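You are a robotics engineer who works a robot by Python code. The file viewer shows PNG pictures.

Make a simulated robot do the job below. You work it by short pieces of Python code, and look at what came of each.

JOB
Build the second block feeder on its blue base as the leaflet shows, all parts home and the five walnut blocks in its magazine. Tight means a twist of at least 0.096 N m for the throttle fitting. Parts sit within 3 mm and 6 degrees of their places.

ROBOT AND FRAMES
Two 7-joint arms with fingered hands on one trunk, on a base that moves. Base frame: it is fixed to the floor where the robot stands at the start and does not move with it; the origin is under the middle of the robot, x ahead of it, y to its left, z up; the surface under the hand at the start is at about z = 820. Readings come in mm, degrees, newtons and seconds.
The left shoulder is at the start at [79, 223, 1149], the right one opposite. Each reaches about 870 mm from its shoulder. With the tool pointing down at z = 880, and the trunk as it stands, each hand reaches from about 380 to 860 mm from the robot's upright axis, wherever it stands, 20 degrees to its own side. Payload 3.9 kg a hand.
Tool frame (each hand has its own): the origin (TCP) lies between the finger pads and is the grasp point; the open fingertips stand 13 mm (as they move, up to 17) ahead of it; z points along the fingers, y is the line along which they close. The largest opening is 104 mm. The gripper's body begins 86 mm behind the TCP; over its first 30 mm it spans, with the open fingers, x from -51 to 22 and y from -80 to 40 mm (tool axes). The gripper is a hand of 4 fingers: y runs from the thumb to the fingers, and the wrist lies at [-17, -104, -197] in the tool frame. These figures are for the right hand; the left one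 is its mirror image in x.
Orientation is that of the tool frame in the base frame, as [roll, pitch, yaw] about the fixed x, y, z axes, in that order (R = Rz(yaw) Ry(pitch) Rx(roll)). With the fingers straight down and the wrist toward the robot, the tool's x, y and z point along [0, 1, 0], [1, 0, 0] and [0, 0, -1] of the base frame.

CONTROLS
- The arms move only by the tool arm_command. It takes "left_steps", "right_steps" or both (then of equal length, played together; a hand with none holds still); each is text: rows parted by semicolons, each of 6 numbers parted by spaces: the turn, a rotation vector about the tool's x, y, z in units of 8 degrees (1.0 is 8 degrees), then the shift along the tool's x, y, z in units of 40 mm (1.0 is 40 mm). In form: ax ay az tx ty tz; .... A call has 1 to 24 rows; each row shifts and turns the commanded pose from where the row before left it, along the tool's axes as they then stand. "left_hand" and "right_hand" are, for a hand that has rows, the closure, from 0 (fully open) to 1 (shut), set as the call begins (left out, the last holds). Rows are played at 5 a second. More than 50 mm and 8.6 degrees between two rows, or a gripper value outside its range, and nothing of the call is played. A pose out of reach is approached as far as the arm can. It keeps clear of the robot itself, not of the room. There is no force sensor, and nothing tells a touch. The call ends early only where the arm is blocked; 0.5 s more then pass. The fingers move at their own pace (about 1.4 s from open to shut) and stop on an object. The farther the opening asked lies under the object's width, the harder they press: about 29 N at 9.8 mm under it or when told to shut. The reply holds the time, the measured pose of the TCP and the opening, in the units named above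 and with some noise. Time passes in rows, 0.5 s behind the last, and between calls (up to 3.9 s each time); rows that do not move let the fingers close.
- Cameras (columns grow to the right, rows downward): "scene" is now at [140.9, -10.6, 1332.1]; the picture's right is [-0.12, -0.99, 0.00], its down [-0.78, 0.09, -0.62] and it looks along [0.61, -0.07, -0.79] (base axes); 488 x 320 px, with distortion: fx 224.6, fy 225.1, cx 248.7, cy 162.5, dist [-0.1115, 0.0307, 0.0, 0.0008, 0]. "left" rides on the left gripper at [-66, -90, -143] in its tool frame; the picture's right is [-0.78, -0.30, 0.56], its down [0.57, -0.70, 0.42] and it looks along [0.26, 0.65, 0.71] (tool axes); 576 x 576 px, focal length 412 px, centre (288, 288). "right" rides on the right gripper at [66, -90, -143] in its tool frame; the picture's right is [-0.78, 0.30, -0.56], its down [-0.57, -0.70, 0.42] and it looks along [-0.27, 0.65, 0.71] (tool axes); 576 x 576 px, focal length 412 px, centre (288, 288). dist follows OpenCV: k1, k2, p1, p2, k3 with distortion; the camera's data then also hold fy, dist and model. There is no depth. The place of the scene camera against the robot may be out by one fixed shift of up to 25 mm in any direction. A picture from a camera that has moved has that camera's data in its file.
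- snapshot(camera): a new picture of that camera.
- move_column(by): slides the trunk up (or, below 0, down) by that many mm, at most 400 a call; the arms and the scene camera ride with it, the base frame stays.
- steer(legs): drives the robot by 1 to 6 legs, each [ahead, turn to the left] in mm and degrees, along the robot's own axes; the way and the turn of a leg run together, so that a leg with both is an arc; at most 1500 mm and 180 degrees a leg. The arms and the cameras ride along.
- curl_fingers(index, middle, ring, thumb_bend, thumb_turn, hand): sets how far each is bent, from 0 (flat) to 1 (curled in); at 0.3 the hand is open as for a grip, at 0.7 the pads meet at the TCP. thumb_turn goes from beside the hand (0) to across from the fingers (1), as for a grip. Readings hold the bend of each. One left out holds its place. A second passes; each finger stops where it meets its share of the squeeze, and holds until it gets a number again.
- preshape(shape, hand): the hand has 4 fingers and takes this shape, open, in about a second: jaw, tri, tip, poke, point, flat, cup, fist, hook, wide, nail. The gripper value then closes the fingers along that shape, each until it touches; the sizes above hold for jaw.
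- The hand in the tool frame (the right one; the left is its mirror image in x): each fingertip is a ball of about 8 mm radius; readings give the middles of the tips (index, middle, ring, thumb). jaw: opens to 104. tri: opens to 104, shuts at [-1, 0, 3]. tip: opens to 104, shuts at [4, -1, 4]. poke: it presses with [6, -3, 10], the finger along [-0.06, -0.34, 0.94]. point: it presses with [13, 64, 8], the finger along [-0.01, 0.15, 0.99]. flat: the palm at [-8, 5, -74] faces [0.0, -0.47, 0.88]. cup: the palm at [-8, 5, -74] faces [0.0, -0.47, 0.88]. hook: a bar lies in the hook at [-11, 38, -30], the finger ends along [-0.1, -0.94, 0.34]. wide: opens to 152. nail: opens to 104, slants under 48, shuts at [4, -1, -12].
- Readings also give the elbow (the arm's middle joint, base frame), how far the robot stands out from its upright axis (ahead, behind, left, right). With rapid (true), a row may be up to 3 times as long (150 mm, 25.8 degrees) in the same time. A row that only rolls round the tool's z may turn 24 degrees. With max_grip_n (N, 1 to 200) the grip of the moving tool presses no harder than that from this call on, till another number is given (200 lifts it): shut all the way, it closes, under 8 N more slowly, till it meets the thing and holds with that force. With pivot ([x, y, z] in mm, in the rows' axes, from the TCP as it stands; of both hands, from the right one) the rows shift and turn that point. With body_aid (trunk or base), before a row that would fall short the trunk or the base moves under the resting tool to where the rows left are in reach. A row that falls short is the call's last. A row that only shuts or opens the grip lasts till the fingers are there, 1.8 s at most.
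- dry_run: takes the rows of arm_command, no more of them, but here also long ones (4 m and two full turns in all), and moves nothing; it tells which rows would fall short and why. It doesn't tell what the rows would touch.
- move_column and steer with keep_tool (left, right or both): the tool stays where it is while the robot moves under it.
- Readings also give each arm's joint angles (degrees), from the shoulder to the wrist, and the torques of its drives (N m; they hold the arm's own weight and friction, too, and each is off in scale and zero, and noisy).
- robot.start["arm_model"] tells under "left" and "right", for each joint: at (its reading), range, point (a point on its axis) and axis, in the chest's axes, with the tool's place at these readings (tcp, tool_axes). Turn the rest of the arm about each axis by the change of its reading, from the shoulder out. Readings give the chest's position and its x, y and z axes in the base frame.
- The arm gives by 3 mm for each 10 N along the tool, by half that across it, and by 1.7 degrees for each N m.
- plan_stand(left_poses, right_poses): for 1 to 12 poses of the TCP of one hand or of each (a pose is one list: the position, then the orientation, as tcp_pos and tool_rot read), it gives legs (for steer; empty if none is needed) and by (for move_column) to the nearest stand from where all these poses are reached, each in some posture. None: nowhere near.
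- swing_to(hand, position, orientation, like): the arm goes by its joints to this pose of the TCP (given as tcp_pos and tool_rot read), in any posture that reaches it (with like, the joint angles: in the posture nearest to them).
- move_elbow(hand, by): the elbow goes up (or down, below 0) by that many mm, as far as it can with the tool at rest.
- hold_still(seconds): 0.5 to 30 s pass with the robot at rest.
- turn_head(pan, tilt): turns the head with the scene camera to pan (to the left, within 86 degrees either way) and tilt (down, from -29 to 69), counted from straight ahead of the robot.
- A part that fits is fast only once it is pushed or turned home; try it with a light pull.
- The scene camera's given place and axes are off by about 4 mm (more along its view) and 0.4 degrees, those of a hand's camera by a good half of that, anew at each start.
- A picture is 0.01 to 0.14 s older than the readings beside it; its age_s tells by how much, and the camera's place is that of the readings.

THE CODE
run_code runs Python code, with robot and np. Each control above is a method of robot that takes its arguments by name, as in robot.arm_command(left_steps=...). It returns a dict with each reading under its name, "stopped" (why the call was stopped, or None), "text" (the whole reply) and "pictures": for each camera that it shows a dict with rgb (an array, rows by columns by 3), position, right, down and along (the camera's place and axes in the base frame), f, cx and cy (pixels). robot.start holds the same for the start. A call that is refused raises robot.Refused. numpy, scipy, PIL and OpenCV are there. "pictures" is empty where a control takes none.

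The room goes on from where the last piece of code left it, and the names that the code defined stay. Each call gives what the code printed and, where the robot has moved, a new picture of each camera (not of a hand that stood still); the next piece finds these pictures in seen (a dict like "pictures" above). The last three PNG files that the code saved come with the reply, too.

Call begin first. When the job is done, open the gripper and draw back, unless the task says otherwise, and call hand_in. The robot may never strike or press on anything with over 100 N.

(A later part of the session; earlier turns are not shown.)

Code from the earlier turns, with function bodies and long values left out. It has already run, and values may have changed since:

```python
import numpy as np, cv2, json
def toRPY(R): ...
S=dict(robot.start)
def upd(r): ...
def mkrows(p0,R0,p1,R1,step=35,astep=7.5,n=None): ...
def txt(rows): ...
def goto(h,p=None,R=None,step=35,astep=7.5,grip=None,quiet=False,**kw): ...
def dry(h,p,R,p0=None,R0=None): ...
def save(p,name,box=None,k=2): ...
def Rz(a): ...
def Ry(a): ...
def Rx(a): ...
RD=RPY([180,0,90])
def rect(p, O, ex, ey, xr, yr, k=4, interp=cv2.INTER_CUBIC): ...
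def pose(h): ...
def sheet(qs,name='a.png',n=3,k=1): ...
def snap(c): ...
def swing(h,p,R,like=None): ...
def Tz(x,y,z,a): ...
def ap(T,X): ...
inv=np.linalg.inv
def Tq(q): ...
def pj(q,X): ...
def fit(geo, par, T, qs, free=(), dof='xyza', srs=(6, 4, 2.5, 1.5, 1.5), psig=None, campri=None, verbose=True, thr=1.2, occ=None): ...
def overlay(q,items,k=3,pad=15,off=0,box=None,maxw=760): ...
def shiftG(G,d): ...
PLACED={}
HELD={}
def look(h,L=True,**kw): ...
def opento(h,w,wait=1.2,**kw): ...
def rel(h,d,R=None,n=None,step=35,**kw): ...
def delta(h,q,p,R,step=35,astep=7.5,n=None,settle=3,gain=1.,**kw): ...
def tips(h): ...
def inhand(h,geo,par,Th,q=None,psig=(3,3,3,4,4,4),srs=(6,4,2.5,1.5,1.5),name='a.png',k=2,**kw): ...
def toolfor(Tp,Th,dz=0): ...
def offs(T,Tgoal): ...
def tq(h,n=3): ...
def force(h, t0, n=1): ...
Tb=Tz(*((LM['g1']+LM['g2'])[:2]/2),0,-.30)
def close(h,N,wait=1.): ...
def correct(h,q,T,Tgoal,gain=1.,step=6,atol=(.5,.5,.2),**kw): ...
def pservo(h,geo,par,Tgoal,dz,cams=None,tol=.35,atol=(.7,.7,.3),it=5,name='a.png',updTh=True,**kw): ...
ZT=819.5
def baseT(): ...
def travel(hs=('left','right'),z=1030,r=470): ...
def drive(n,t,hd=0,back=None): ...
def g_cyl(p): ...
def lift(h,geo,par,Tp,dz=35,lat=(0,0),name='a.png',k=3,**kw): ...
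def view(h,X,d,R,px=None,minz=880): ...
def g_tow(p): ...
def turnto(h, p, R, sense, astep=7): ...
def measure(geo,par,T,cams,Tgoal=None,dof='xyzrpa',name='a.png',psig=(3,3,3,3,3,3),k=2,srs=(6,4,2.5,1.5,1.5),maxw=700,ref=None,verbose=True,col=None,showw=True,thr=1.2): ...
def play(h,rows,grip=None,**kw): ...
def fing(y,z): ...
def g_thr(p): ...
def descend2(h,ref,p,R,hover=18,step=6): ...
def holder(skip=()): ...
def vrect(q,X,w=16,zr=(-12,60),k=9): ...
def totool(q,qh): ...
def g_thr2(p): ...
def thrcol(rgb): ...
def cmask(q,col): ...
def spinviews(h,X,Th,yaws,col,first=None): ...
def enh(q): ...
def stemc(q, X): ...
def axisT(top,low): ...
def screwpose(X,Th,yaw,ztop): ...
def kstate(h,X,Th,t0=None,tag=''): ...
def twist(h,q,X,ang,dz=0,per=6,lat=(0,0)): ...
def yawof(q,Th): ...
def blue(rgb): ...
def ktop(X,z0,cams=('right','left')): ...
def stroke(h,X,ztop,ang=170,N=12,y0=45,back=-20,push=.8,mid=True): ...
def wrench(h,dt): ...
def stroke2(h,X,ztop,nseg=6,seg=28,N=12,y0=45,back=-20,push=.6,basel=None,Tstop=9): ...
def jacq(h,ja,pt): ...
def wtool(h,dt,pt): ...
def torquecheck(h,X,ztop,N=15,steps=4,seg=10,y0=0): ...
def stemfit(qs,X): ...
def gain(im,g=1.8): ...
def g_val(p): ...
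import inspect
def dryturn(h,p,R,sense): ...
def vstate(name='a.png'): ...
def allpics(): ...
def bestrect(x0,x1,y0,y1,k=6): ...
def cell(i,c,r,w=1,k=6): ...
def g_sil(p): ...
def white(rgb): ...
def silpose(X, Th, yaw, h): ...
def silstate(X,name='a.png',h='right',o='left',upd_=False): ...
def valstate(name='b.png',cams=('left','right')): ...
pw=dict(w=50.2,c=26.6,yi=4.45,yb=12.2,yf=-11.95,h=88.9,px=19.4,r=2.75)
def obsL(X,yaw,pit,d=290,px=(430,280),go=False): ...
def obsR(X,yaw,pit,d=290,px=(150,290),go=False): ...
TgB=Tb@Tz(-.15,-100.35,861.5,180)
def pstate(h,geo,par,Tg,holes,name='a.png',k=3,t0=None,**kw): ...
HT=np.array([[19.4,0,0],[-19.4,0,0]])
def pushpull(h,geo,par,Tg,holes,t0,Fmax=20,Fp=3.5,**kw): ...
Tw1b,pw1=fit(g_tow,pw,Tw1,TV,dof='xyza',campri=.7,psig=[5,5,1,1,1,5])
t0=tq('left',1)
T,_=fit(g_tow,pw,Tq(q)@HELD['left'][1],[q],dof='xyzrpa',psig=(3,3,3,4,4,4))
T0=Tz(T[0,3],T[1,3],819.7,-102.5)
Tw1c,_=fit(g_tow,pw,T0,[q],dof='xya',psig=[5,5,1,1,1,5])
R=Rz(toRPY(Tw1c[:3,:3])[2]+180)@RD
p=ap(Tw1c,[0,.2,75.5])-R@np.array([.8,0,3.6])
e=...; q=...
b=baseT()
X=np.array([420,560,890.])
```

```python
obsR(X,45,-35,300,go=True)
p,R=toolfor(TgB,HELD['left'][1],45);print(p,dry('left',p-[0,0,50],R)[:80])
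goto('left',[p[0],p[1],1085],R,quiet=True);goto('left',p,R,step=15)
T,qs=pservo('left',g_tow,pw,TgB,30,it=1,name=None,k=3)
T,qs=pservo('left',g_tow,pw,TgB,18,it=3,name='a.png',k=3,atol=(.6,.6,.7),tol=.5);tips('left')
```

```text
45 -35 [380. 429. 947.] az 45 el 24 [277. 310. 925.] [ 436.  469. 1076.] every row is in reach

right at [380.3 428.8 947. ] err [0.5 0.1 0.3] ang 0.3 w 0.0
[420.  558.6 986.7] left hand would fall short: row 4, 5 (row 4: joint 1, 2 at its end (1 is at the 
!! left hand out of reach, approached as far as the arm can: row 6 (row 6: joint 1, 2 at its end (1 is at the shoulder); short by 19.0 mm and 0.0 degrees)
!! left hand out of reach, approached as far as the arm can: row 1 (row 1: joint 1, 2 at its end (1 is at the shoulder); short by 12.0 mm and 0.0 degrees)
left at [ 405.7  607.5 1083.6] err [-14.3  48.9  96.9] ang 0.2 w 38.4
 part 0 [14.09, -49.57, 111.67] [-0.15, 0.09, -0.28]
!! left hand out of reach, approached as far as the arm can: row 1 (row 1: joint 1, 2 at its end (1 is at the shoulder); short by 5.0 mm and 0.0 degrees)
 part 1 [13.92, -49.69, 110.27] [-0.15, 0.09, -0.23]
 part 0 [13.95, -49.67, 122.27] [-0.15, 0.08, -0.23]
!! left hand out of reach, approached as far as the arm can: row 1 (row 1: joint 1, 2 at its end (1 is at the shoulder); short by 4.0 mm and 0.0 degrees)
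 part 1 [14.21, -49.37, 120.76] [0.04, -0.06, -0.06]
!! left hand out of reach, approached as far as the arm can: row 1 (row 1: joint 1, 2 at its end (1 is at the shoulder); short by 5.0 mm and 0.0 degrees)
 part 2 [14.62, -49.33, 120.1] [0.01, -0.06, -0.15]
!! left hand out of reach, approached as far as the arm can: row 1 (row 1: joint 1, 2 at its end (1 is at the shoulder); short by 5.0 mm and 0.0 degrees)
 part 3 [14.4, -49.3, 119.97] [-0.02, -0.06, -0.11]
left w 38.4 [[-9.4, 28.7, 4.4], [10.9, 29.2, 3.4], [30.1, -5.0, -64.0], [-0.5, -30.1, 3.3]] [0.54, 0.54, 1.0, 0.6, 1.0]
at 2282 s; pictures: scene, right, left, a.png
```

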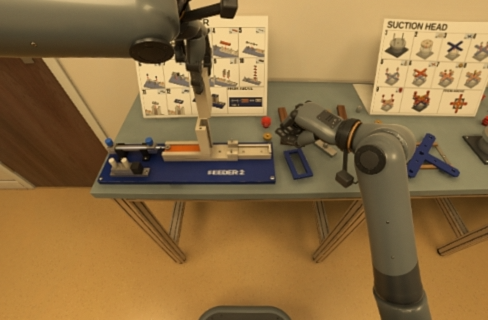

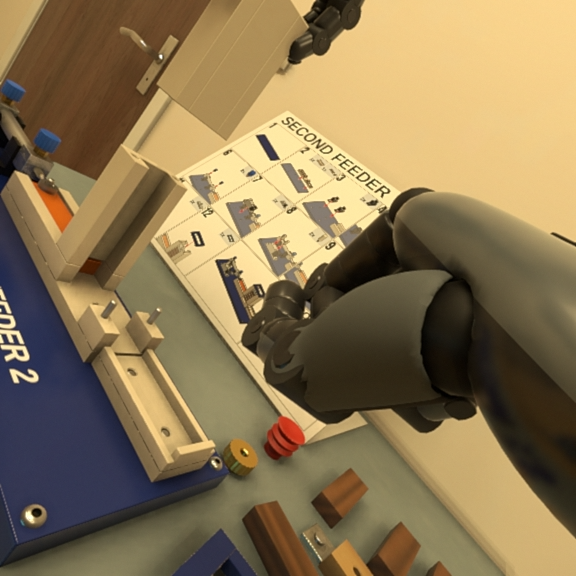

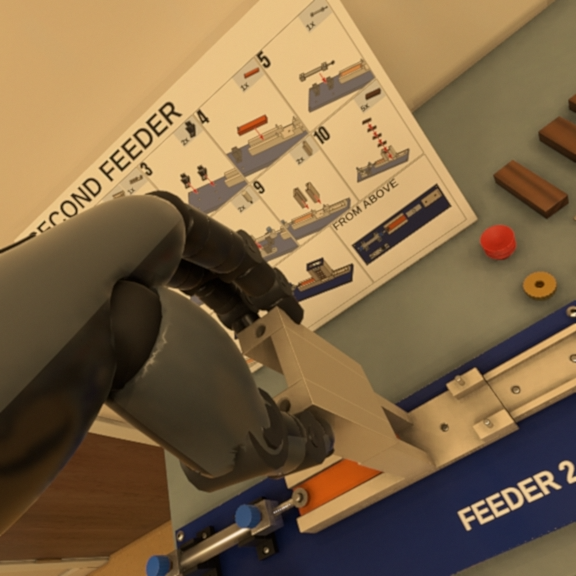

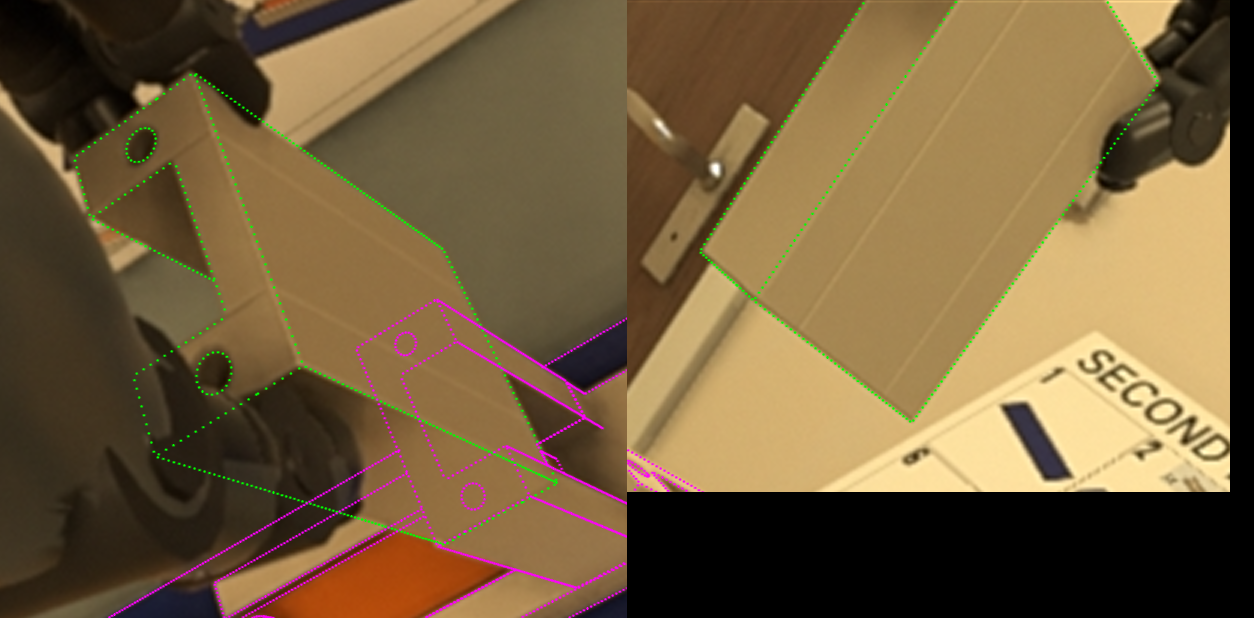

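```python
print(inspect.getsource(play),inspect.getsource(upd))
print(S['left_joint angles'],S['left_elbow'],[j['range'] for j in robot.start['arm_model']['left']['joints']] if 'joints' in robot.start['arm_model']['left'] else robot.start['arm_model']['left'])
goto('left',[385,770,1085],quiet=True)
print(S['left_joint angles'],S['left_elbow'])
r=robot.move_elbow(hand='left',by=-200);upd(r);print(r['text'][:300]);print(S['left_joint angles'],S['left_elbow'])
```

```text
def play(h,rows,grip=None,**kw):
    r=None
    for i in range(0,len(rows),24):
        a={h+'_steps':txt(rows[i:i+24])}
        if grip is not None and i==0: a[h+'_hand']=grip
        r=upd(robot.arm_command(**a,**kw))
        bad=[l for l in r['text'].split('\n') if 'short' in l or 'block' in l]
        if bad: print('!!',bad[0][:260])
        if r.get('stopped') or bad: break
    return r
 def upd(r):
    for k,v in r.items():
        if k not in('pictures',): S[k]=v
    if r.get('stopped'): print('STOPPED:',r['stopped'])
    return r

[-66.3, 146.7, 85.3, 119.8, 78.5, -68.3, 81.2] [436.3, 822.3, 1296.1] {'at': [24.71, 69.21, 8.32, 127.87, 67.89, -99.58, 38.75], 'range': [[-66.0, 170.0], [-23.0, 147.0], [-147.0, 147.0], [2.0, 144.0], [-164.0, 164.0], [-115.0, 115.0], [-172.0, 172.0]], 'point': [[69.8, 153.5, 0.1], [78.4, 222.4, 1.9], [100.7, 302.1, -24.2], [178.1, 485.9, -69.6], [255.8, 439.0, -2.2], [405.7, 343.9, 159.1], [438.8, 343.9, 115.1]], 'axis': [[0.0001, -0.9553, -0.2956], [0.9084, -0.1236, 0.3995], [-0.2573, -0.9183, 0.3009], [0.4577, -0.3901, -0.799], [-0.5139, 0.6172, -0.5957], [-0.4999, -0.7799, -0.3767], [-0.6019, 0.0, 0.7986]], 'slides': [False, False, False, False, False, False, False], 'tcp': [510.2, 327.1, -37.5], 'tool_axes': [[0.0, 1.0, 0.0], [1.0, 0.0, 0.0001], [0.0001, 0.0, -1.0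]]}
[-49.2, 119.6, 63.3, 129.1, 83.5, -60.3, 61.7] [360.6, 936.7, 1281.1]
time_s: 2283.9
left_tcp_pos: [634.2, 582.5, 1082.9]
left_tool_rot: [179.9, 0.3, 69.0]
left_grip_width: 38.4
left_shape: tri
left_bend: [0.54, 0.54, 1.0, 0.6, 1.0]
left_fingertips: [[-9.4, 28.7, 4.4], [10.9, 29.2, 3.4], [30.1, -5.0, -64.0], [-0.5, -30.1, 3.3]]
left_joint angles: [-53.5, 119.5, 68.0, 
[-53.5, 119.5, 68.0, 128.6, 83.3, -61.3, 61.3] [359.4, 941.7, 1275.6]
at 2284 s; pictures: scene, left
```

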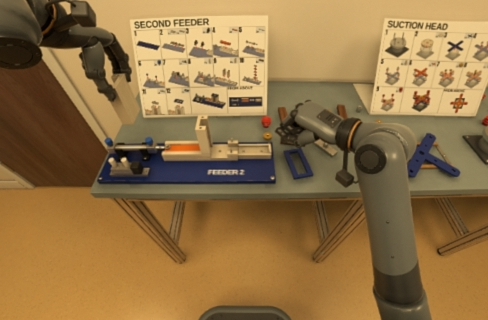

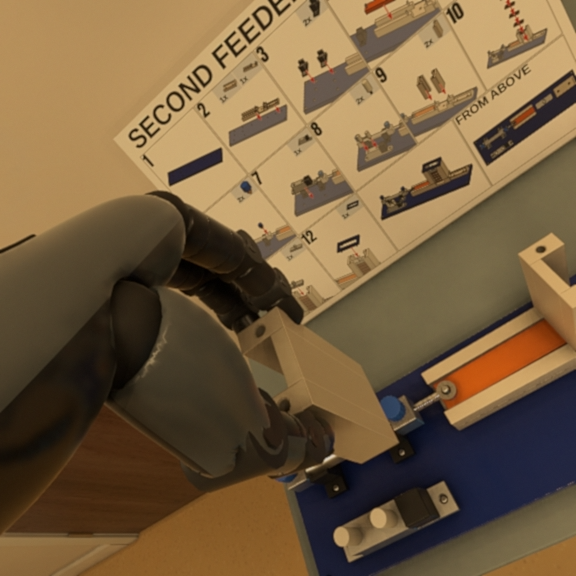

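```python
class Short(Exception): pass
STRICT=[True]
def play(h,rows,grip=None,**kw):
    r=None
    for i in range(0,len(rows),24):
        a={h+'_steps':txt(rows[i:i+24])}
        if grip is not None and i==0: a[h+'_hand']=grip
        r=upd(robot.arm_command(**a,**kw))
        bad=[l for l in r['text'].split('\n') if 'short' in l or 'block' in l]
        if bad: print('!!',bad[0][:260])
        if r.get('stopped') or bad:
            if STRICT[0]: raise Short(h)
            break
    return r
travel(('right',),z=1060)
drive(-140,310)
p,R=toolfor(TgB,HELD['left'][1],0);print(pose('left')[0],S['left_joint angles'])
p0,R0=pose('left');pa_=np.array([p[0],p[1],1085])
print(robot.dry_run(left_steps=txt(mkrows(p0,R0,pa_,R,60,15)+mkrows(pa_,R,p-[0,0,15],R,40,15)))['text'][:300])
obsR(X,45,-35,300)
```

```text
base [-143.6  315.2    0.3] [582.0, 237.0, 550.0, 495.0]
[ 375.7  555.6 1082.1] [-53.3, 119.4, 67.6, 128.9, 83.1, -61.1, 61.7]
every row is in reach
left fingertips at the last pose, as now bent (base frame): [[614.0, 355.0, 924.0], [622.0, 373.0, 923.0], [597.0, 403.0, 991.0], [563.0, 384.0, 924.0]]
45 -35 [380. 429. 947.] az 45 el 24 [277. 310. 925.] [ 436.  469. 1076.] every row is in reach
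at 2297 s; pictures: scene, right, left
```

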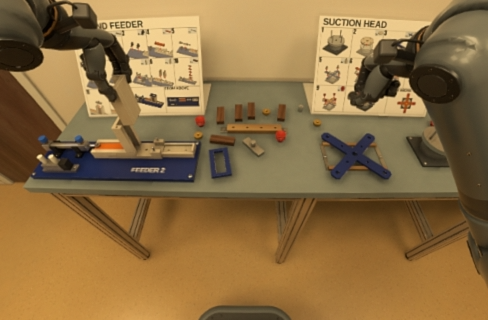

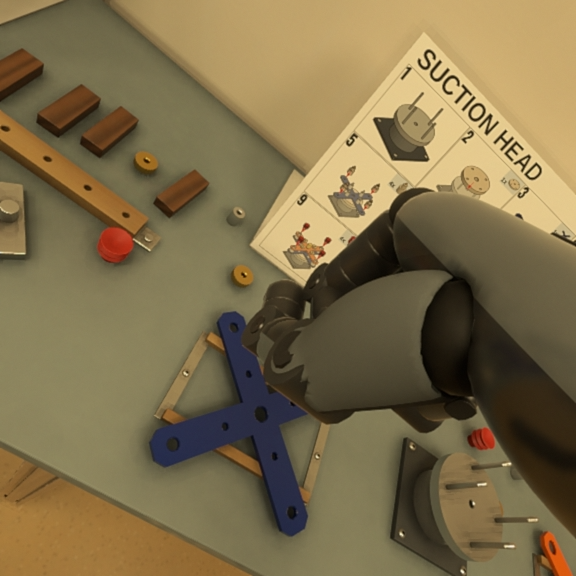

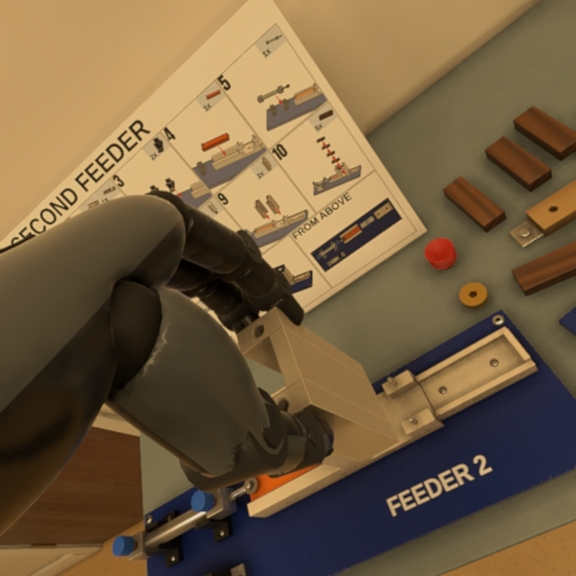

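```python
obsR(X,45,-35,300,go=True)
Th=inhand('left',g_tow,pw,HELD['left'][1],name=None)
p,R=toolfor(TgB,HELD['left'][1],45)
goto('left',[p[0],p[1],1085],R,quiet=True);goto('left',p,R,step=15)
T,qs=pservo('left',g_tow,pw,TgB,30,it=1,name=None,k=3)
T,qs=pservo('left',g_tow,pw,TgB,18,it=3,name='a.png',k=3,atol=(.6,.6,.7),tol=.5);tips('left')
```

```text
45 -35 [380. 429. 947.] az 45 el 24 [277. 310. 925.] [ 436.  469. 1076.] every row is in reach

right at [379.8 429.1 948.2] err [-0.   0.4  1.5] ang 0.3 w 0.0
fit n [114] inl 0.89 med 0.15 pos [375.04, 557.1, 1001.1] rpy [0.6, -0.17, -179.68] sd [0.37, 0.24, 0.95, 0.16, 0.19, 0.16] {} 
 in hand [1.35, 0.01, 80.92] change [-0.57, 0.21, -0.54] [0.69, -0.14, -0.35]
left at [420.  558.3 987.2] err [ 1.   0.6 -0.3] ang 0.3 w 37.7
 part 0 [-1.18, 0.55, 15.23] [0.16, 0.79, 1.03]
 part 1 [-0.37, -0.74, 0.07] [-0.09, -0.3, -0.1]
 part 0 [-0.35, -0.73, 12.11] [-0.1, -0.28, -0.1]
 part 1 [0.26, -0.04, 0.35] [-0.34, -0.15, -0.46]
left w 37.0 [[-8.7, 27.8, 3.6], [10.3, 27.5, 3.9], [30.1, -5.0, -64.0], [-0.5, -30.1, 3.3]] [0.54, 0.54, 1.0, 0.6, 1.0]
at 2307 s; pictures: scene, right, left, a.png
```

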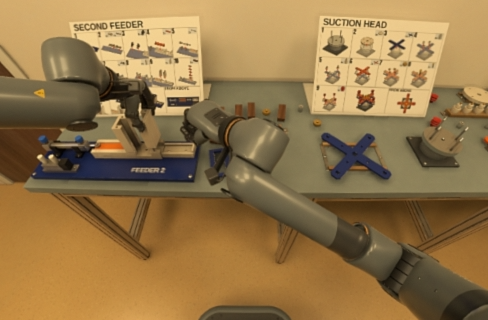

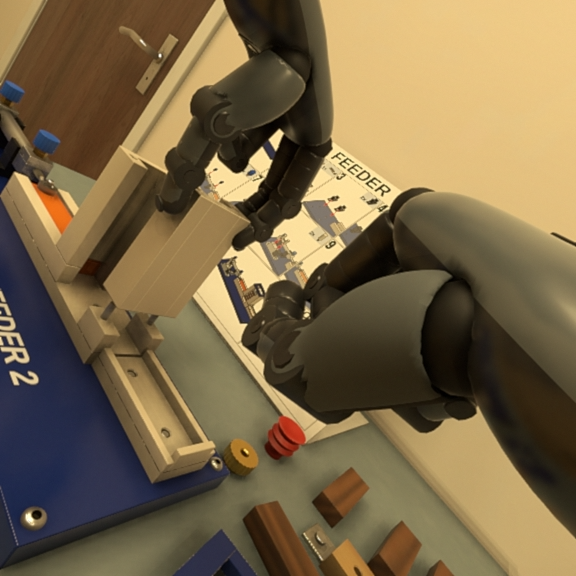

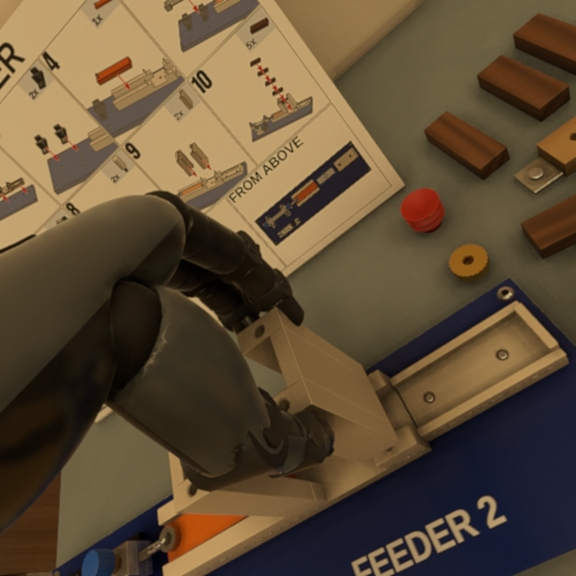

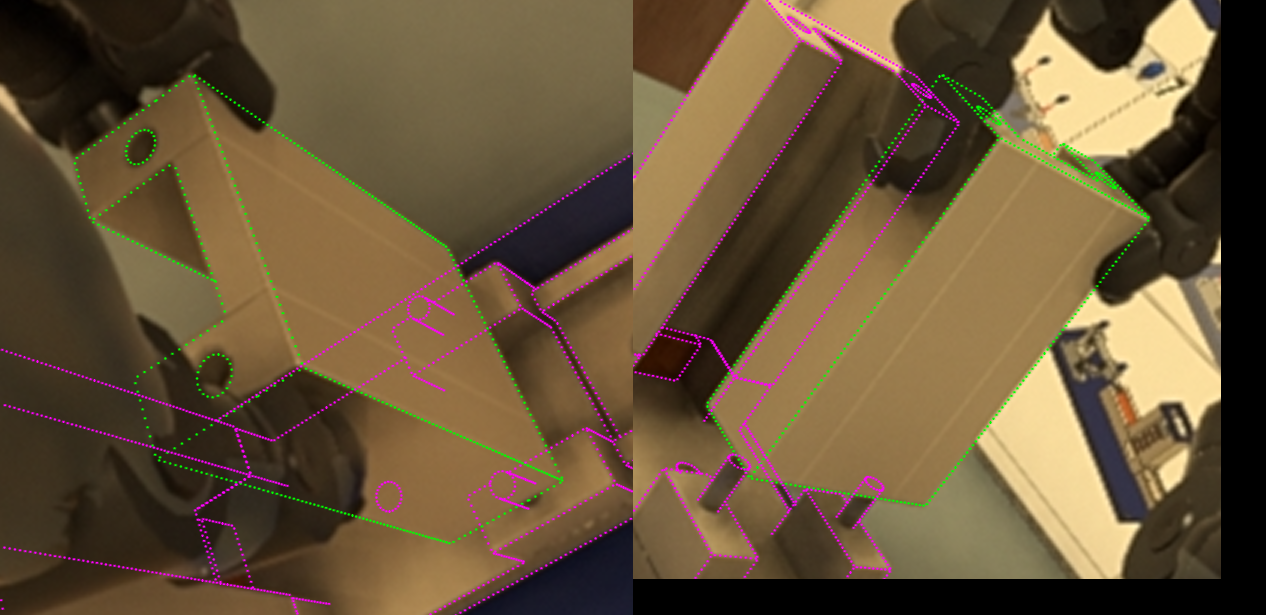

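```python
t0=tq('left',3)
T,e,a,F=pstate('left',g_tow,pw,TgB,HT,t0=t0)
for i in range(16):
    lat=-.45*e[:2] if e[2]>11 else -.12*F[:2]
    dyaw=-.4*a[2] if (e[2]>13.5 and abs(a[2])>.5) else 0
    q=snap('left');Rn=Rz(dyaw)@q['R'];delta('left',q,q['tcp']+[lat[0],lat[1],-1.5 if e[2]>11 else -2],Rn,step=2)
    T,e,a,F=pstate('left',g_tow,pw,TgB,HT,t0=t0)
    if F[2]<-5 or abs(a[:2]).max()>2.5: break
```

```text
e [-0.3, -0.0, 18.4] a [-0.3, -0.1, -0.3] holes [[-0.3, 0.1, 18.4], [-0.3, -0.2, 18.4]] F [0.0, -0.2, -0.2] inh 79.9
e [-0.2, 0.6, 17.0] a [-0.7, -0.2, -0.3] holes [[-0.2, 0.7, 17.0], [-0.2, 0.5, 16.9]] F [0.6, -0.1, -0.7] inh 80.0
e [0.5, 1.0, 15.8] a [-0.8, 0.2, -0.6] holes [[0.5, 1.2, 15.7], [0.5, 0.8, 15.9]] F [-0.6, 0.1, 0.7] inh 79.8
e [0.7, 1.2, 14.3] a [-0.8, 0.3, -0.6] holes [[0.7, 1.4, 14.2], [0.7, 1.0, 14.4]] F [0.6, -0.0, -0.5] inh 79.8
e [0.5, 0.2, 13.0] a [-0.7, 0.0, -0.2] holes [[0.5, 0.2, 13.0], [0.5, 0.1, 13.0]] F [0.4, 0.2, -0.7] inh 80.0
e [-0.0, -0.1, 11.5] a [-1.0, 0.1, -0.1] holes [[-0.0, -0.1, 11.4], [-0.0, -0.2, 11.5]] F [-0.4, 0.2, 0.3] inh 79.8
e [0.1, -0.2, 10.1] a [-0.8, 0.2, -0.0] holes [[0.1, -0.2, 10.0], [0.1, -0.2, 10.2]] F [-0.7, 0.3, 0.5] inh 79.7
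e [-0.2, 0.1, 7.4] a [-0.8, 0.1, -0.3] holes [[-0.2, 0.2, 7.4], [-0.2, -0.0, 7.5]] F [-0.9, 0.2, 0.4] inh 80.3
e [-0.1, 0.1, 7.1] a [-0.9, 0.2, 0.4] holes [[-0.1, -0.1, 7.0], [-0.1, 0.2, 7.2]] F [0.7, -0.2, -0.9] inh 79.9
e [0.3, 0.3, 4.2] a [-0.7, 0.0, 0.1] holes [[0.3, 0.3, 4.2], [0.3, 0.3, 4.2]] F [-1.2, 0.6, 1.0] inh 80.2
e [0.0, 0.1, 2.0] a [-1.0, 0.1, 0.1] holes [[0.0, 0.1, 1.9], [0.0, 0.1, 2.0]] F [-1.1, 0.3, 0.7] inh 80.1
e [0.4, 0.2, 0.3] a [-0.9, 0.1, -0.0] holes [[0.4, 0.2, 0.3], [0.4, 0.2, 0.4]] F [-1.8, 0.3, -0.0] inh 80.4
e [0.5, 0.1, 0.3] a [-0.8, 0.3, -0.1] holes [[0.5, 0.1, 0.2], [0.5, 0.1, 0.4]] F [-0.9, -1.0, -5.1] inh 79.9
at 2331 s; pictures: scene, left, a.png
```

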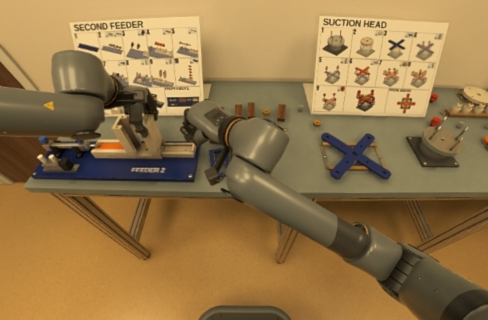

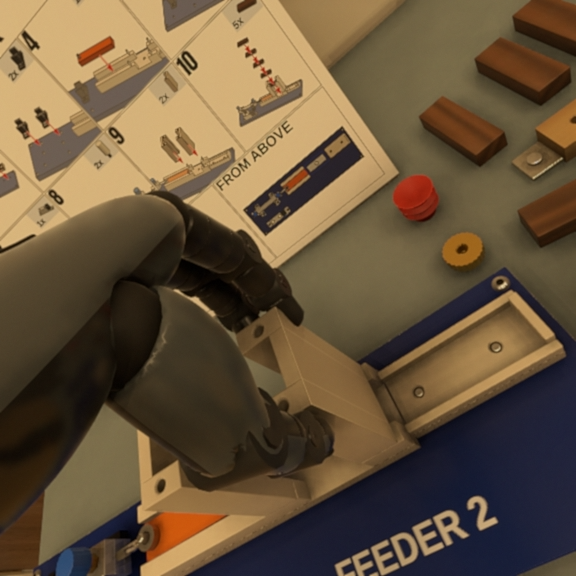

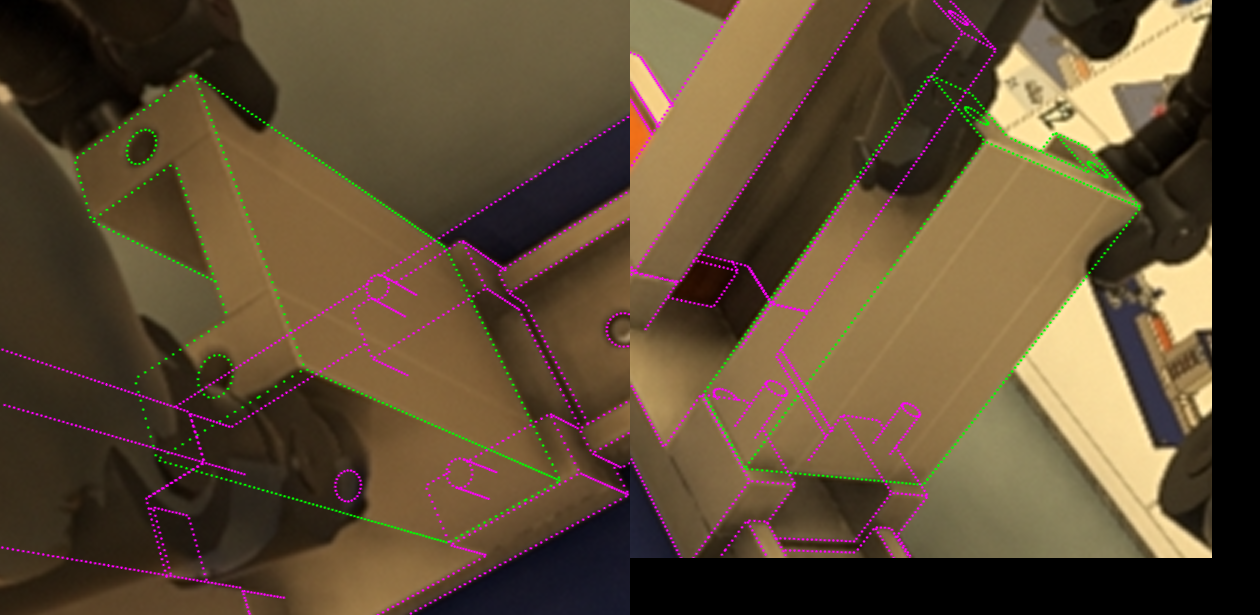

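```python
q=snap('left');delta('left',q,q['tcp']+[0,.8,0],Rx(-.6)@q['R'])
T,e,a,F=pushpull('left',g_tow,pw,TgB,HT,t0,Fmax=24);tips('left')
```

```text
e [0.4, -0.1, 0.3] a [-0.3, 0.3, -0.1] holes [[0.4, -0.0, 0.2], [0.4, -0.1, 0.4]] F [-1.3, -1.4, -7.8] inh 79.6
e [0.5, -0.1, 0.4] a [-0.2, 0.4, -0.1] holes [[0.5, -0.1, 0.3], [0.5, -0.1, 0.6]] F [-0.7, -0.3, -9.8] inh 79.2
e [0.6, -0.1, 0.4] a [-0.2, 0.4, -0.1] holes [[0.6, -0.1, 0.3], [0.6, -0.2, 0.5]] F [-0.4, -0.9, -12.9] inh 79.0
e [0.7, -0.1, 0.5] a [-0.3, 0.6, -0.0] holes [[0.7, -0.1, 0.3], [0.7, -0.1, 0.7]] F [1.2, -1.2, -15.1] inh 78.7
e [0.6, -0.2, 0.6] a [-0.2, 0.6, -0.0] holes [[0.6, -0.2, 0.4], [0.6, -0.2, 0.7]] F [3.0, -0.9, -19.5] inh 78.3
e [0.7, -0.0, 0.3] a [-0.3, 0.5, -0.2] holes [[0.7, 0.1, 0.2], [0.7, -0.1, 0.5]] F [3.6, -1.3, -22.3] inh 78.3
e [0.6, -0.1, 0.6] a [-0.3, 0.6, -0.1] holes [[0.6, -0.1, 0.4], [0.6, -0.2, 0.8]] F [-1.8, -1.2, -20.8] inh 77.6
e [0.6, -0.2, 0.7] a [-0.3, 0.6, -0.0] holes [[0.6, -0.2, 0.5], [0.6, -0.2, 0.9]] F [3.4, -2.6, -26.7] inh 76.7
pull
e [0.4, -0.2, 0.6] a [-0.3, 0.5, -0.1] holes [[0.4, -0.2, 0.5], [0.4, -0.3, 0.8]] F [-1.4, -0.8, -18.6] inh 76.9
e [0.4, -0.2, 0.7] a [-0.2, 0.5, -0.1] holes [[0.4, -0.2, 0.5], [0.4, -0.3, 0.9]] F [-0.2, 0.8, -13.1] inh 77.2
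e [0.4, -0.1, 0.6] a [0.0, 0.4, -0.2] holes [[0.4, -0.0, 0.5], [0.4, -0.2, 0.7]] F [-0.6, 1.0, -8.3] inh 77.7
e [0.3, 0.1, 0.4] a [0.1, 0.2, -0.5] holes [[0.3, 0.3, 0.3], [0.3, -0.1, 0.4]] F [-2.5, 1.4, -3.8] inh 78.3
e [-0.0, 0.2, 0.9] a [0.1, -0.1, -0.3] holes [[-0.0, 0.3, 0.9], [-0.0, 0.1, 0.8]] F [-0.7, 0.4, -3.6] inh 78.1
e [-0.4, 0.2, 1.2] a [0.9, -0.3, -0.0] holes [[-0.4, 0.2, 1.3], [-0.4, 0.2, 1.1]] F [-1.2, 0.6, -0.3] inh 78.2
e [-0.4, 0.2, 1.9] a [1.0, -0.6, 0.1] holes [[-0.4, 0.2, 2.1], [-0.4, 0.2, 1.7]] F [-0.4, 0.2, 0.2] inh 78.1
e [-0.3, 0.3, 2.8] a [1.0, -0.7, 0.0] holes [[-0.3, 0.3, 3.0], [-0.3, 0.3, 2.5]] F [-0.2, 0.2, -0.3] inh 78.0
left w 37.6 [[-9.5, 27.8, 4.5], [11.2, 27.7, 3.1], [30.1, -5.0, -64.0], [1.5, -29.7, 3.3]] [0.55, 0.55, 1.0, 0.6, 1.0]
at 2352 s; pictures: scene, a.png
```

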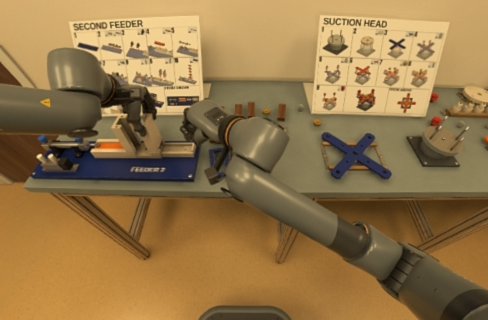

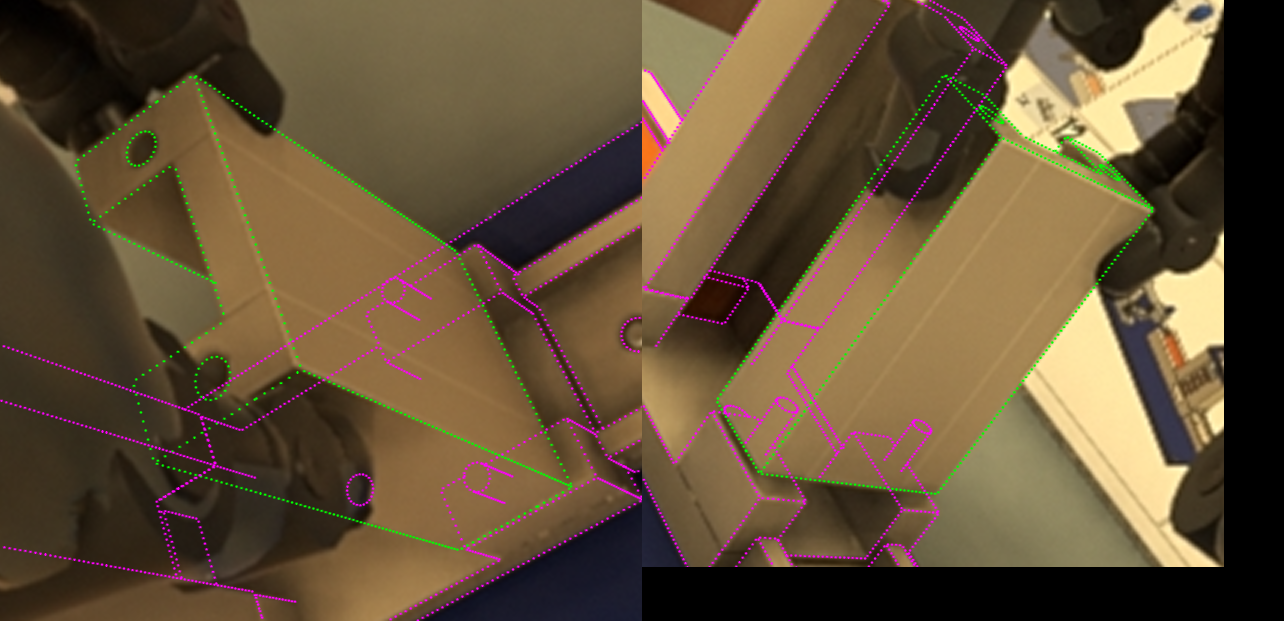

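```python
for i in range(7):
    lat=-.4*e[:2] if e[2]>1.2 else -.12*F[:2]
    rel('left',[lat[0],lat[1],-2.],step=2);T,e,a,F=pstate('left',g_tow,pw,TgB,HT,t0=t0,name=None)
    if F[2]<-8: break
rel('left',[0,0,3.5],step=2)
opento('left',68,1.5);HELD.pop('left')
rel('left',[0,0,35],step=8);rel('left',[0,0,60],step=20)
qs=[look('right'),look('left')]
TB,_=fit(g_tow,pw,TgB,qs,dof='xyzrpa',psig=[3]*6,campri=.2);print(offs(TB,TgB))
def flipG(G): return dict(box=[(-b[1],-b[0],-b[3],-b[2],b[4],b[5]) for b in G['box']],cyl=[],circ=[(-x,-y,z,r) for x,y,z,r in G['circ']])
PLACED['towB']=shiftG(flipG(g_tow(pw)),ap(inv(Tb),TB[:3,3]))
upd(robot.preshape(shape='fist',hand='left'))
travel(('right',),z=1060)
goto('left',[330,640,1120],RD,quiet=True)
r=swing('left',[330,640,1120],RD,like=[60,70,-40,128,70,-75,60]);print(S['left_joint angles'],pose('left')[0])
```

```text
e [-0.4, 0.3, 1.2] a [0.5, -0.3, 0.0] holes [[-0.4, 0.3, 1.3], [-0.4, 0.3, 1.1]] F [-2.9, 0.8, 0.5] inh 78.2
e [-0.3, 0.3, 0.9] a [-0.2, -0.3, -0.1] holes [[-0.3, 0.4, 1.0], [-0.3, 0.3, 0.8]] F [0.9, -0.4, -5.5] inh 78.0
e [-0.2, 0.5, 0.3] a [-0.1, 0.2, -0.3] holes [[-0.2, 0.6, 0.2], [-0.2, 0.4, 0.4]] F [-2.0, 0.5, -6.2] inh 78.1
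e [-0.2, 0.5, 0.3] a [-0.2, 0.3, -0.3] holes [[-0.2, 0.7, 0.2], [-0.2, 0.4, 0.4]] F [1.6, -0.1, -10.3] inh 78.1
fit n [206, 196] inl 0.79 med 0.21 pos [419.32, 560.07, 861.79] rpy [0.05, 0.11, 179.49] sd [0.22, 0.2, 0.22, 0.08, 0.11, 0.15] {} off 0.1
(array([ 0.1, -0.6,  0.3]), array([ 0.1,  0.1, -0.2]))
[70.9, 122.3, -51.4, 137.3, 98.2, -60.6, 42.9] [ 330.6  640.2 1120. ]
at 2373 s; pictures: scene, right, left
```

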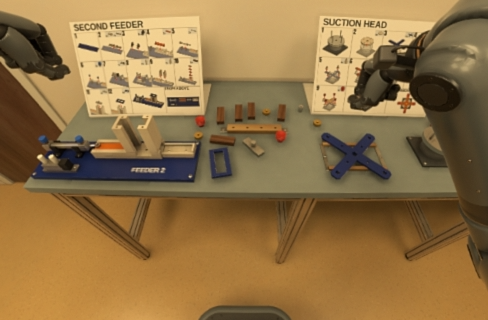

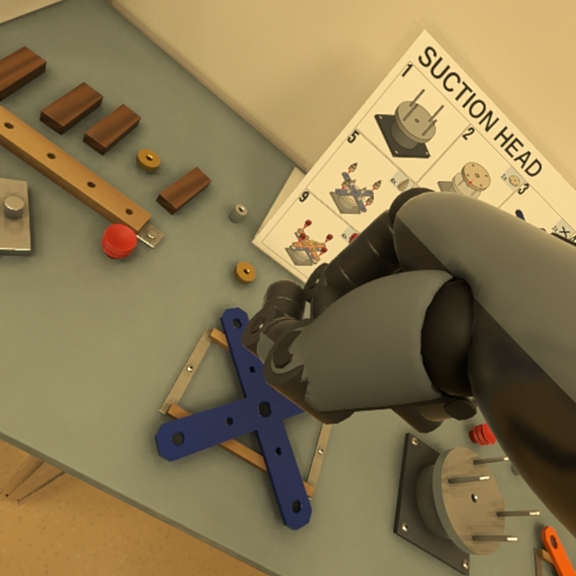

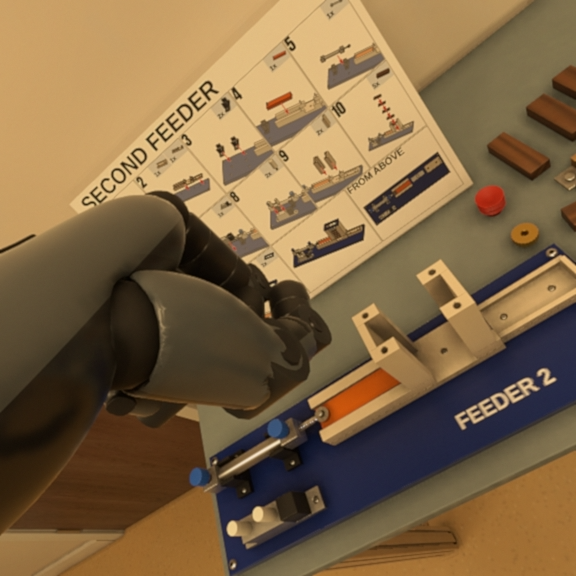

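```python
drive(-100,400)
r=swing('left',[380,720,1080],RD,like=[80,55,-80,115,55,-60,80]);print(S['left_joint angles'],S['right_joint angles'])
BV=[]
for Xv,yaw,pit,d in [([595,350,830],0,0,290),([600,260,830],0,0,290),([590,330,830],-50,0,290),([600,290,830],50,0,290),([450,350,830],0,0,290),([450,350,830],60,0,290),([450,350,830],-50,0,290)]:
    q=view('right',Xv,d,Rz(yaw)@Ry(pit)@RD,(150,290),minz=905)
    if q: BV.append(q)
sheet([rect(q,[500,310,834],[0,-1,0],[1,0,0],(-160,160),(-170,170),1.4) for q in BV],'a.png',n=4)
```

```text
base [-97.8 400.4  -0.2] [516.0, 241.0, 561.0, 495.0]
[66.2, 121.5, -54.2, 139.9, 90.7, -55.1, 47.1] [26.2, 46.4, -3.4, 143.2, 46.4, -115.0, 47.0]
at 2397 s; pictures: scene, right, left, a.png
```

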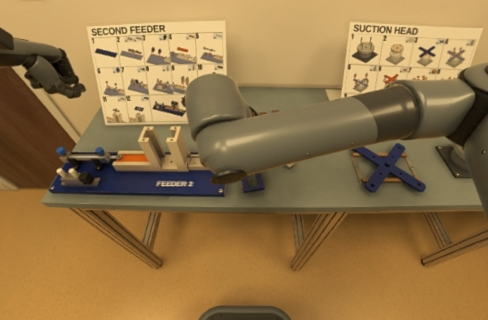

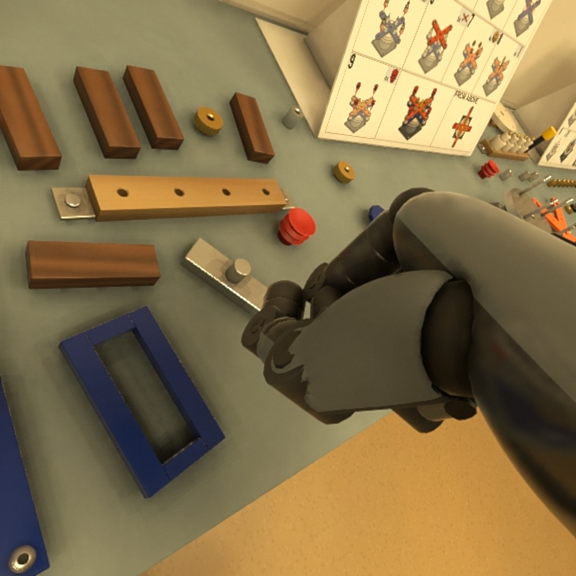

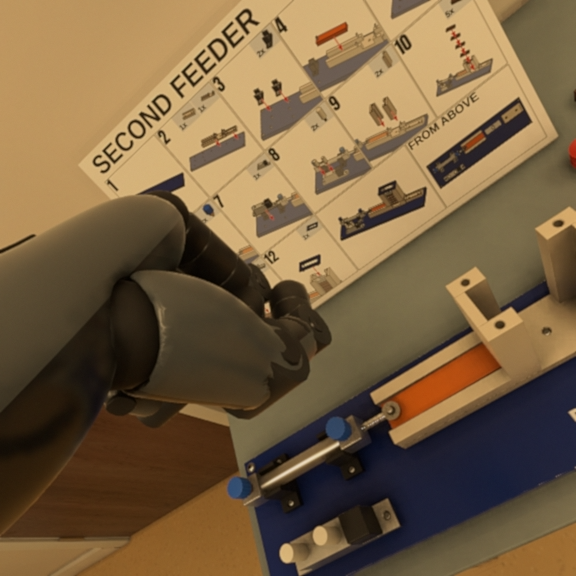

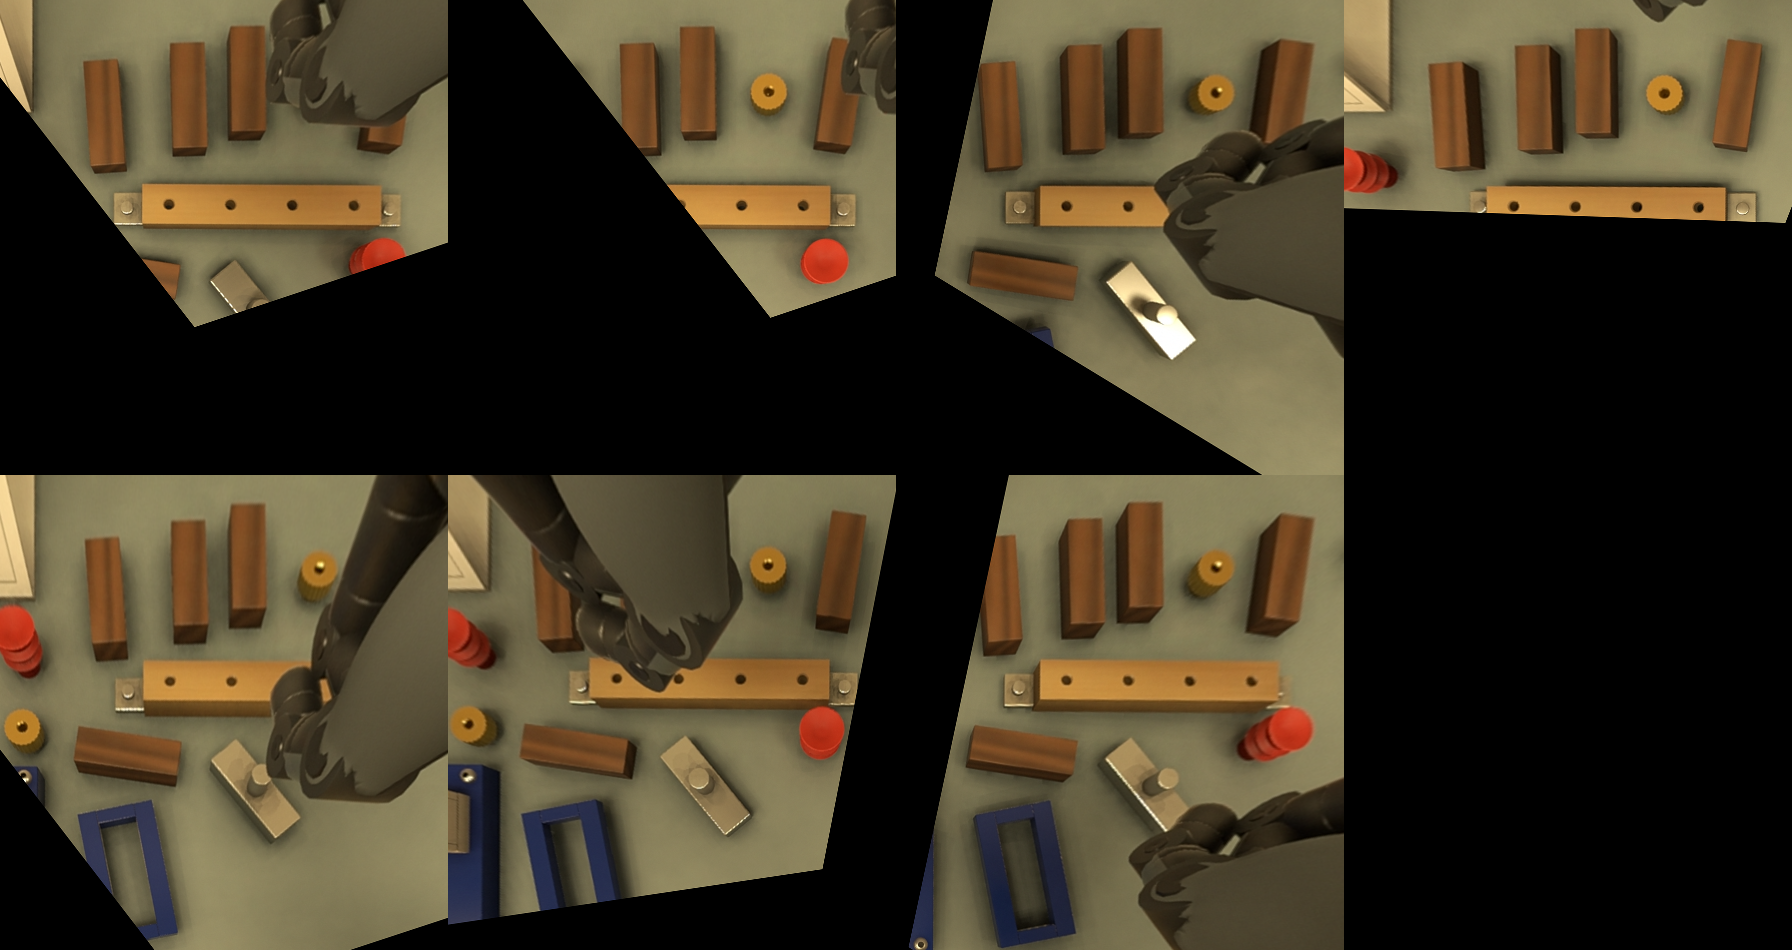

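```python
def g_blk(p): return dict(box=[(-p['w']/2,p['w']/2,-p['L']/2,p['L']/2,0,p['h'])])
pb=dict(w=24.5,L=75,h=14.5)
B0={1:(590,395,4.9),2:(602,335.7,1),3:(613.6,294,.5),4:(603,188.6,-7.7),5:(472,378.6,79)}
BT={};dims=[];ims=[]
def sees(q,X):
    uv=pj(q,np.array([X],float))[0];return (uv>15).all() and (uv<560).all() and q['mask'][int(uv[1]),int(uv[0])]>0
for k_,(n,t,a) in B0.items():
    qs=[q for q in BV if sees(q,[n,t,830])]
    T,p_=fit(g_blk,pb,Tz(n,t,ZT,a-90),qs,free=('w','L','h'),dof='xyza',campri=.6,psig=[5,5,.5,1,1,5])
    BT[k_]=T;dims.append([p_[c] for c in 'wLh']);ims.append(overlay(qs[0],[(g_blk(p_),T)],k=3,off=fit.off[0],maxw=400))
print(np.mean(dims,0))
def g_wgt(p): return dict(box=[(-p['w']/2,p['w']/2,-p['L']/2,p['L']/2,0,p['h'])],cyl=[(2,0,0,p['h']-1,p['hk'],p['rk'])])
qs=[q for q in BV if sees(q,[445,287,835])]
Twg,pwg=fit(g_wgt,dict(w=24,L=74,h=10,hk=25,rk=7),Tz(446,287,ZT,-51),qs,free=('w','L','h','hk','rk'),dof='xyza',campri=.6,psig=[5,5,.5,1,1,5],srs=(9,6,4,2.5,1.5,1.5))
for i in (0,-1): ims.append(overlay(qs[i],[(g_wgt(pwg),Twg)],k=3,off=fit.off[i],maxw=400))
def g_cap(p):
    w,L,wi,Li=p['w']/2,p['L']/2,p['wi']/2,p['Li']/2
    return dict(box=[(-w,-wi,-L,L,0,p['h']),(wi,w,-L,L,0,p['h']),(-wi-1,wi+1,-L,-Li,0,p['h']),(-wi-1,wi+1,Li,L,0,p['h'])])
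qs=[q for q in BV if sees(q,[386,378,830])]
Tc,pcp=fit(g_cap,dict(w=51,L=93,wi=27,Li=76,h=7),Tz(386,378,ZT+6,-78.7),qs,free=('w','L','h','wi','Li'),dof='xyza',campri=.6,psig=[5,5,5,1,1,5],srs=(9,6,4,2.5,1.5,1.5))
for i in (0,-1): ims.append(overlay(qs[i],[(g_cap(pcp),Tc)],k=3,off=fit.off[i],maxw=500))
sheet(ims,'a.png',n=5)
```

```text
fit n [108, 115, 123, 121, 77] inl 0.93 med 0.16 pos [588.57, 394.85, 819.97] rpy [0.0, 0.0, -85.96] sd [0.38, 0.28, 0.39, 0.07] {'w': 24.54, 'L': 74.66, 'h': 13.88} off 0.8
fit n [126, 100, 120, 124, 123, 120] inl 0.91 med 0.16 pos [601.13, 334.39, 819.94] rpy [0.0, 0.0, -88.37] sd [0.36, 0.25, 0.38, 0.06] {'w': 24.75, 'L': 74.57, 'h': 13.94} off 0.9
fit n [95, 122, 120, 124, 122, 121] inl 0.94 med 0.14 pos [613.09, 291.99, 819.93] rpy [0.0, 0.0, -89.28] sd [0.37, 0.26, 0.38, 0.07] {'w': 24.53, 'L': 74.69, 'h': 13.72} off 0.8
fit n [85, 65, 122, 92, 119] inl 0.95 med 0.14 pos [604.12, 188.81, 820.22] rpy [0.0, 0.0, -98.5] sd [0.38, 0.33, 0.39, 0.08] {'w': 24.72, 'L': 74.84, 'h': 13.53} off 1.0
fit n [90, 123, 124, 123] inl 0.94 med 0.15 pos [473.52, 378.95, 820.17] rpy [0.0, 0.0, -8.58] sd [0.34, 0.31, 0.41, 0.07] {'w': 24.87, 'L': 74.57, 'h': 13.51} off 0.9
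[24.7 74.7 13.7]
fit n [150, 126, 126, 119] inl 0.87 med 0.17 pos [447.88, 286.3, 820.06] rpy [0.0, 0.0, -50.59] sd [0.33, 0.34, 0.41, 0.09] {'w': 24.06, 'L': 73.67, 'h': 10.86, 'hk': 27.12, 'rk': 6.93} off 0.9
fit n [207, 192, 277] inl 0.91 med 0.19 pos [384.62, 378.85, 829.7] rpy [0.0, 0.0, -78.97] sd [0.37, 0.37, 0.88, 0.05] {'w': 53.46, 'L': 95.31, 'h': 7.91, 'wi': 27.47, 'Li': 76.83} off 0.7
at 2397 s; pictures: none, as the robot has not moved
```

```python
pb=dict(w=24.8,L=74.8,h=13.9)
def curl(h,**kw):
    upd(robot.curl_fingers(hand=h,**kw));print(kw,'->',S[h+'_fingertips'],S[h+'_bend'],'w',S[h+'_grip_width'])
goto('right',[400,420,1010],RD,quiet=True)
upd(robot.preshape(shape='tip',hand='right'));opento('right',40,1.5);tips('right')
curl('right',middle=0.,ring=0.)
curl('right',index=.55,thumb_bend=.55,thumb_turn=1.)
curl('right',thumb_turn=.9)
curl('right',index=.7,thumb_bend=.42,thumb_turn=1.)
curl('right',index=.76,thumb_bend=.38)
curl('right',thumb_turn=.9)
curl('right',index=.55,thumb_bend=.55,thumb_turn=1.)
obsL(np.array([400,420,1050.]),-80,-45,330)
obsL(np.array([400,420,1050.]),-60,-50,330)
```

```text
right w 39.0 [[9.7, 27.0, 3.3], [-10.9, -3.1, -45.9], [-29.6, -6.7, -53.5], [0.5, -29.4, 2.2]] [0.55, 0.93, 0.95, 0.55, 1.0]
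{'middle': 0.0, 'ring': 0.0} -> [[9.7, 27.0, 3.3], [-11.5, 13.0, -19.3], [-29.9, 5.4, -27.3], [0.5, -29.4, 2.2]] [0.55, 0.76, 0.79, 0.55, 1.0] w 41.3
{'index': 0.55, 'thumb_bend': 0.55, 'thumb_turn': 1.0} -> [[9.7, 27.0, 3.3], [-10.4, 62.7, -8.2], [-33.8, 51.4, -12.5], [0.5, -29.4, 2.2]] [0.55, 0.29, 0.39, 0.51, 1.0] w 41.3
{'thumb_turn': 0.9} -> [[9.7, 27.0, 3.3], [-11.1, 85.9, -8.0], [-37.9, 75.9, -11.7], [13.4, -30.0, 2.7]] [0.55, 0.15, 0.19, 0.57, 0.91] w 41.9
{'index': 0.7, 'thumb_bend': 0.42, 'thumb_turn': 1.0} -> [[7.3, 8.5, 4.5], [-11.5, 106.5, -19.0], [-39.5, 95.9, -21.3], [0.3, -44.5, 2.5]] [0.69, 0.0, 0.01, 0.36, 0.99] w 38.7
{'index': 0.76, 'thumb_bend': 0.38} -> [[6.5, -3.7, -4.4], [-11.0, 105.0, -19.2], [-40.1, 96.7, -24.4], [-0.9, -52.9, 2.0]] [0.76, 0.0, 0.0, 0.35, 0.99] w 34.6
{'thumb_turn': 0.9} -> [[6.1, -4.5, -5.1], [-11.1, 106.4, -20.3], [-40.1, 96.7, -24.4], [14.3, -54.7, 2.2]] [0.76, 0.0, 0.0, 0.35, 0.89] w 36.6
{'index': 0.55, 'thumb_bend': 0.55, 'thumb_turn': 1.0} -> [[8.9, 25.5, 4.4], [-10.4, 106.1, -18.9], [-40.1, 96.7, -24.4], [-1.9, -45.1, 4.0]] [0.56, 0.0, 0.0, 0.35, 1.0] w 57.1
-80 -45 [ 447.  585. 1088.] az -81 el 13 [ 396.  558. 1058.] [ 501.  720. 1209.] left hand would fall s
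-60 -50 [ 386.  593. 1074.] az -61 el 8 [ 295.  562. 1041.] [ 440.  733. 1190.] left hand would fall s
at 2412 s; pictures: scene, right
```

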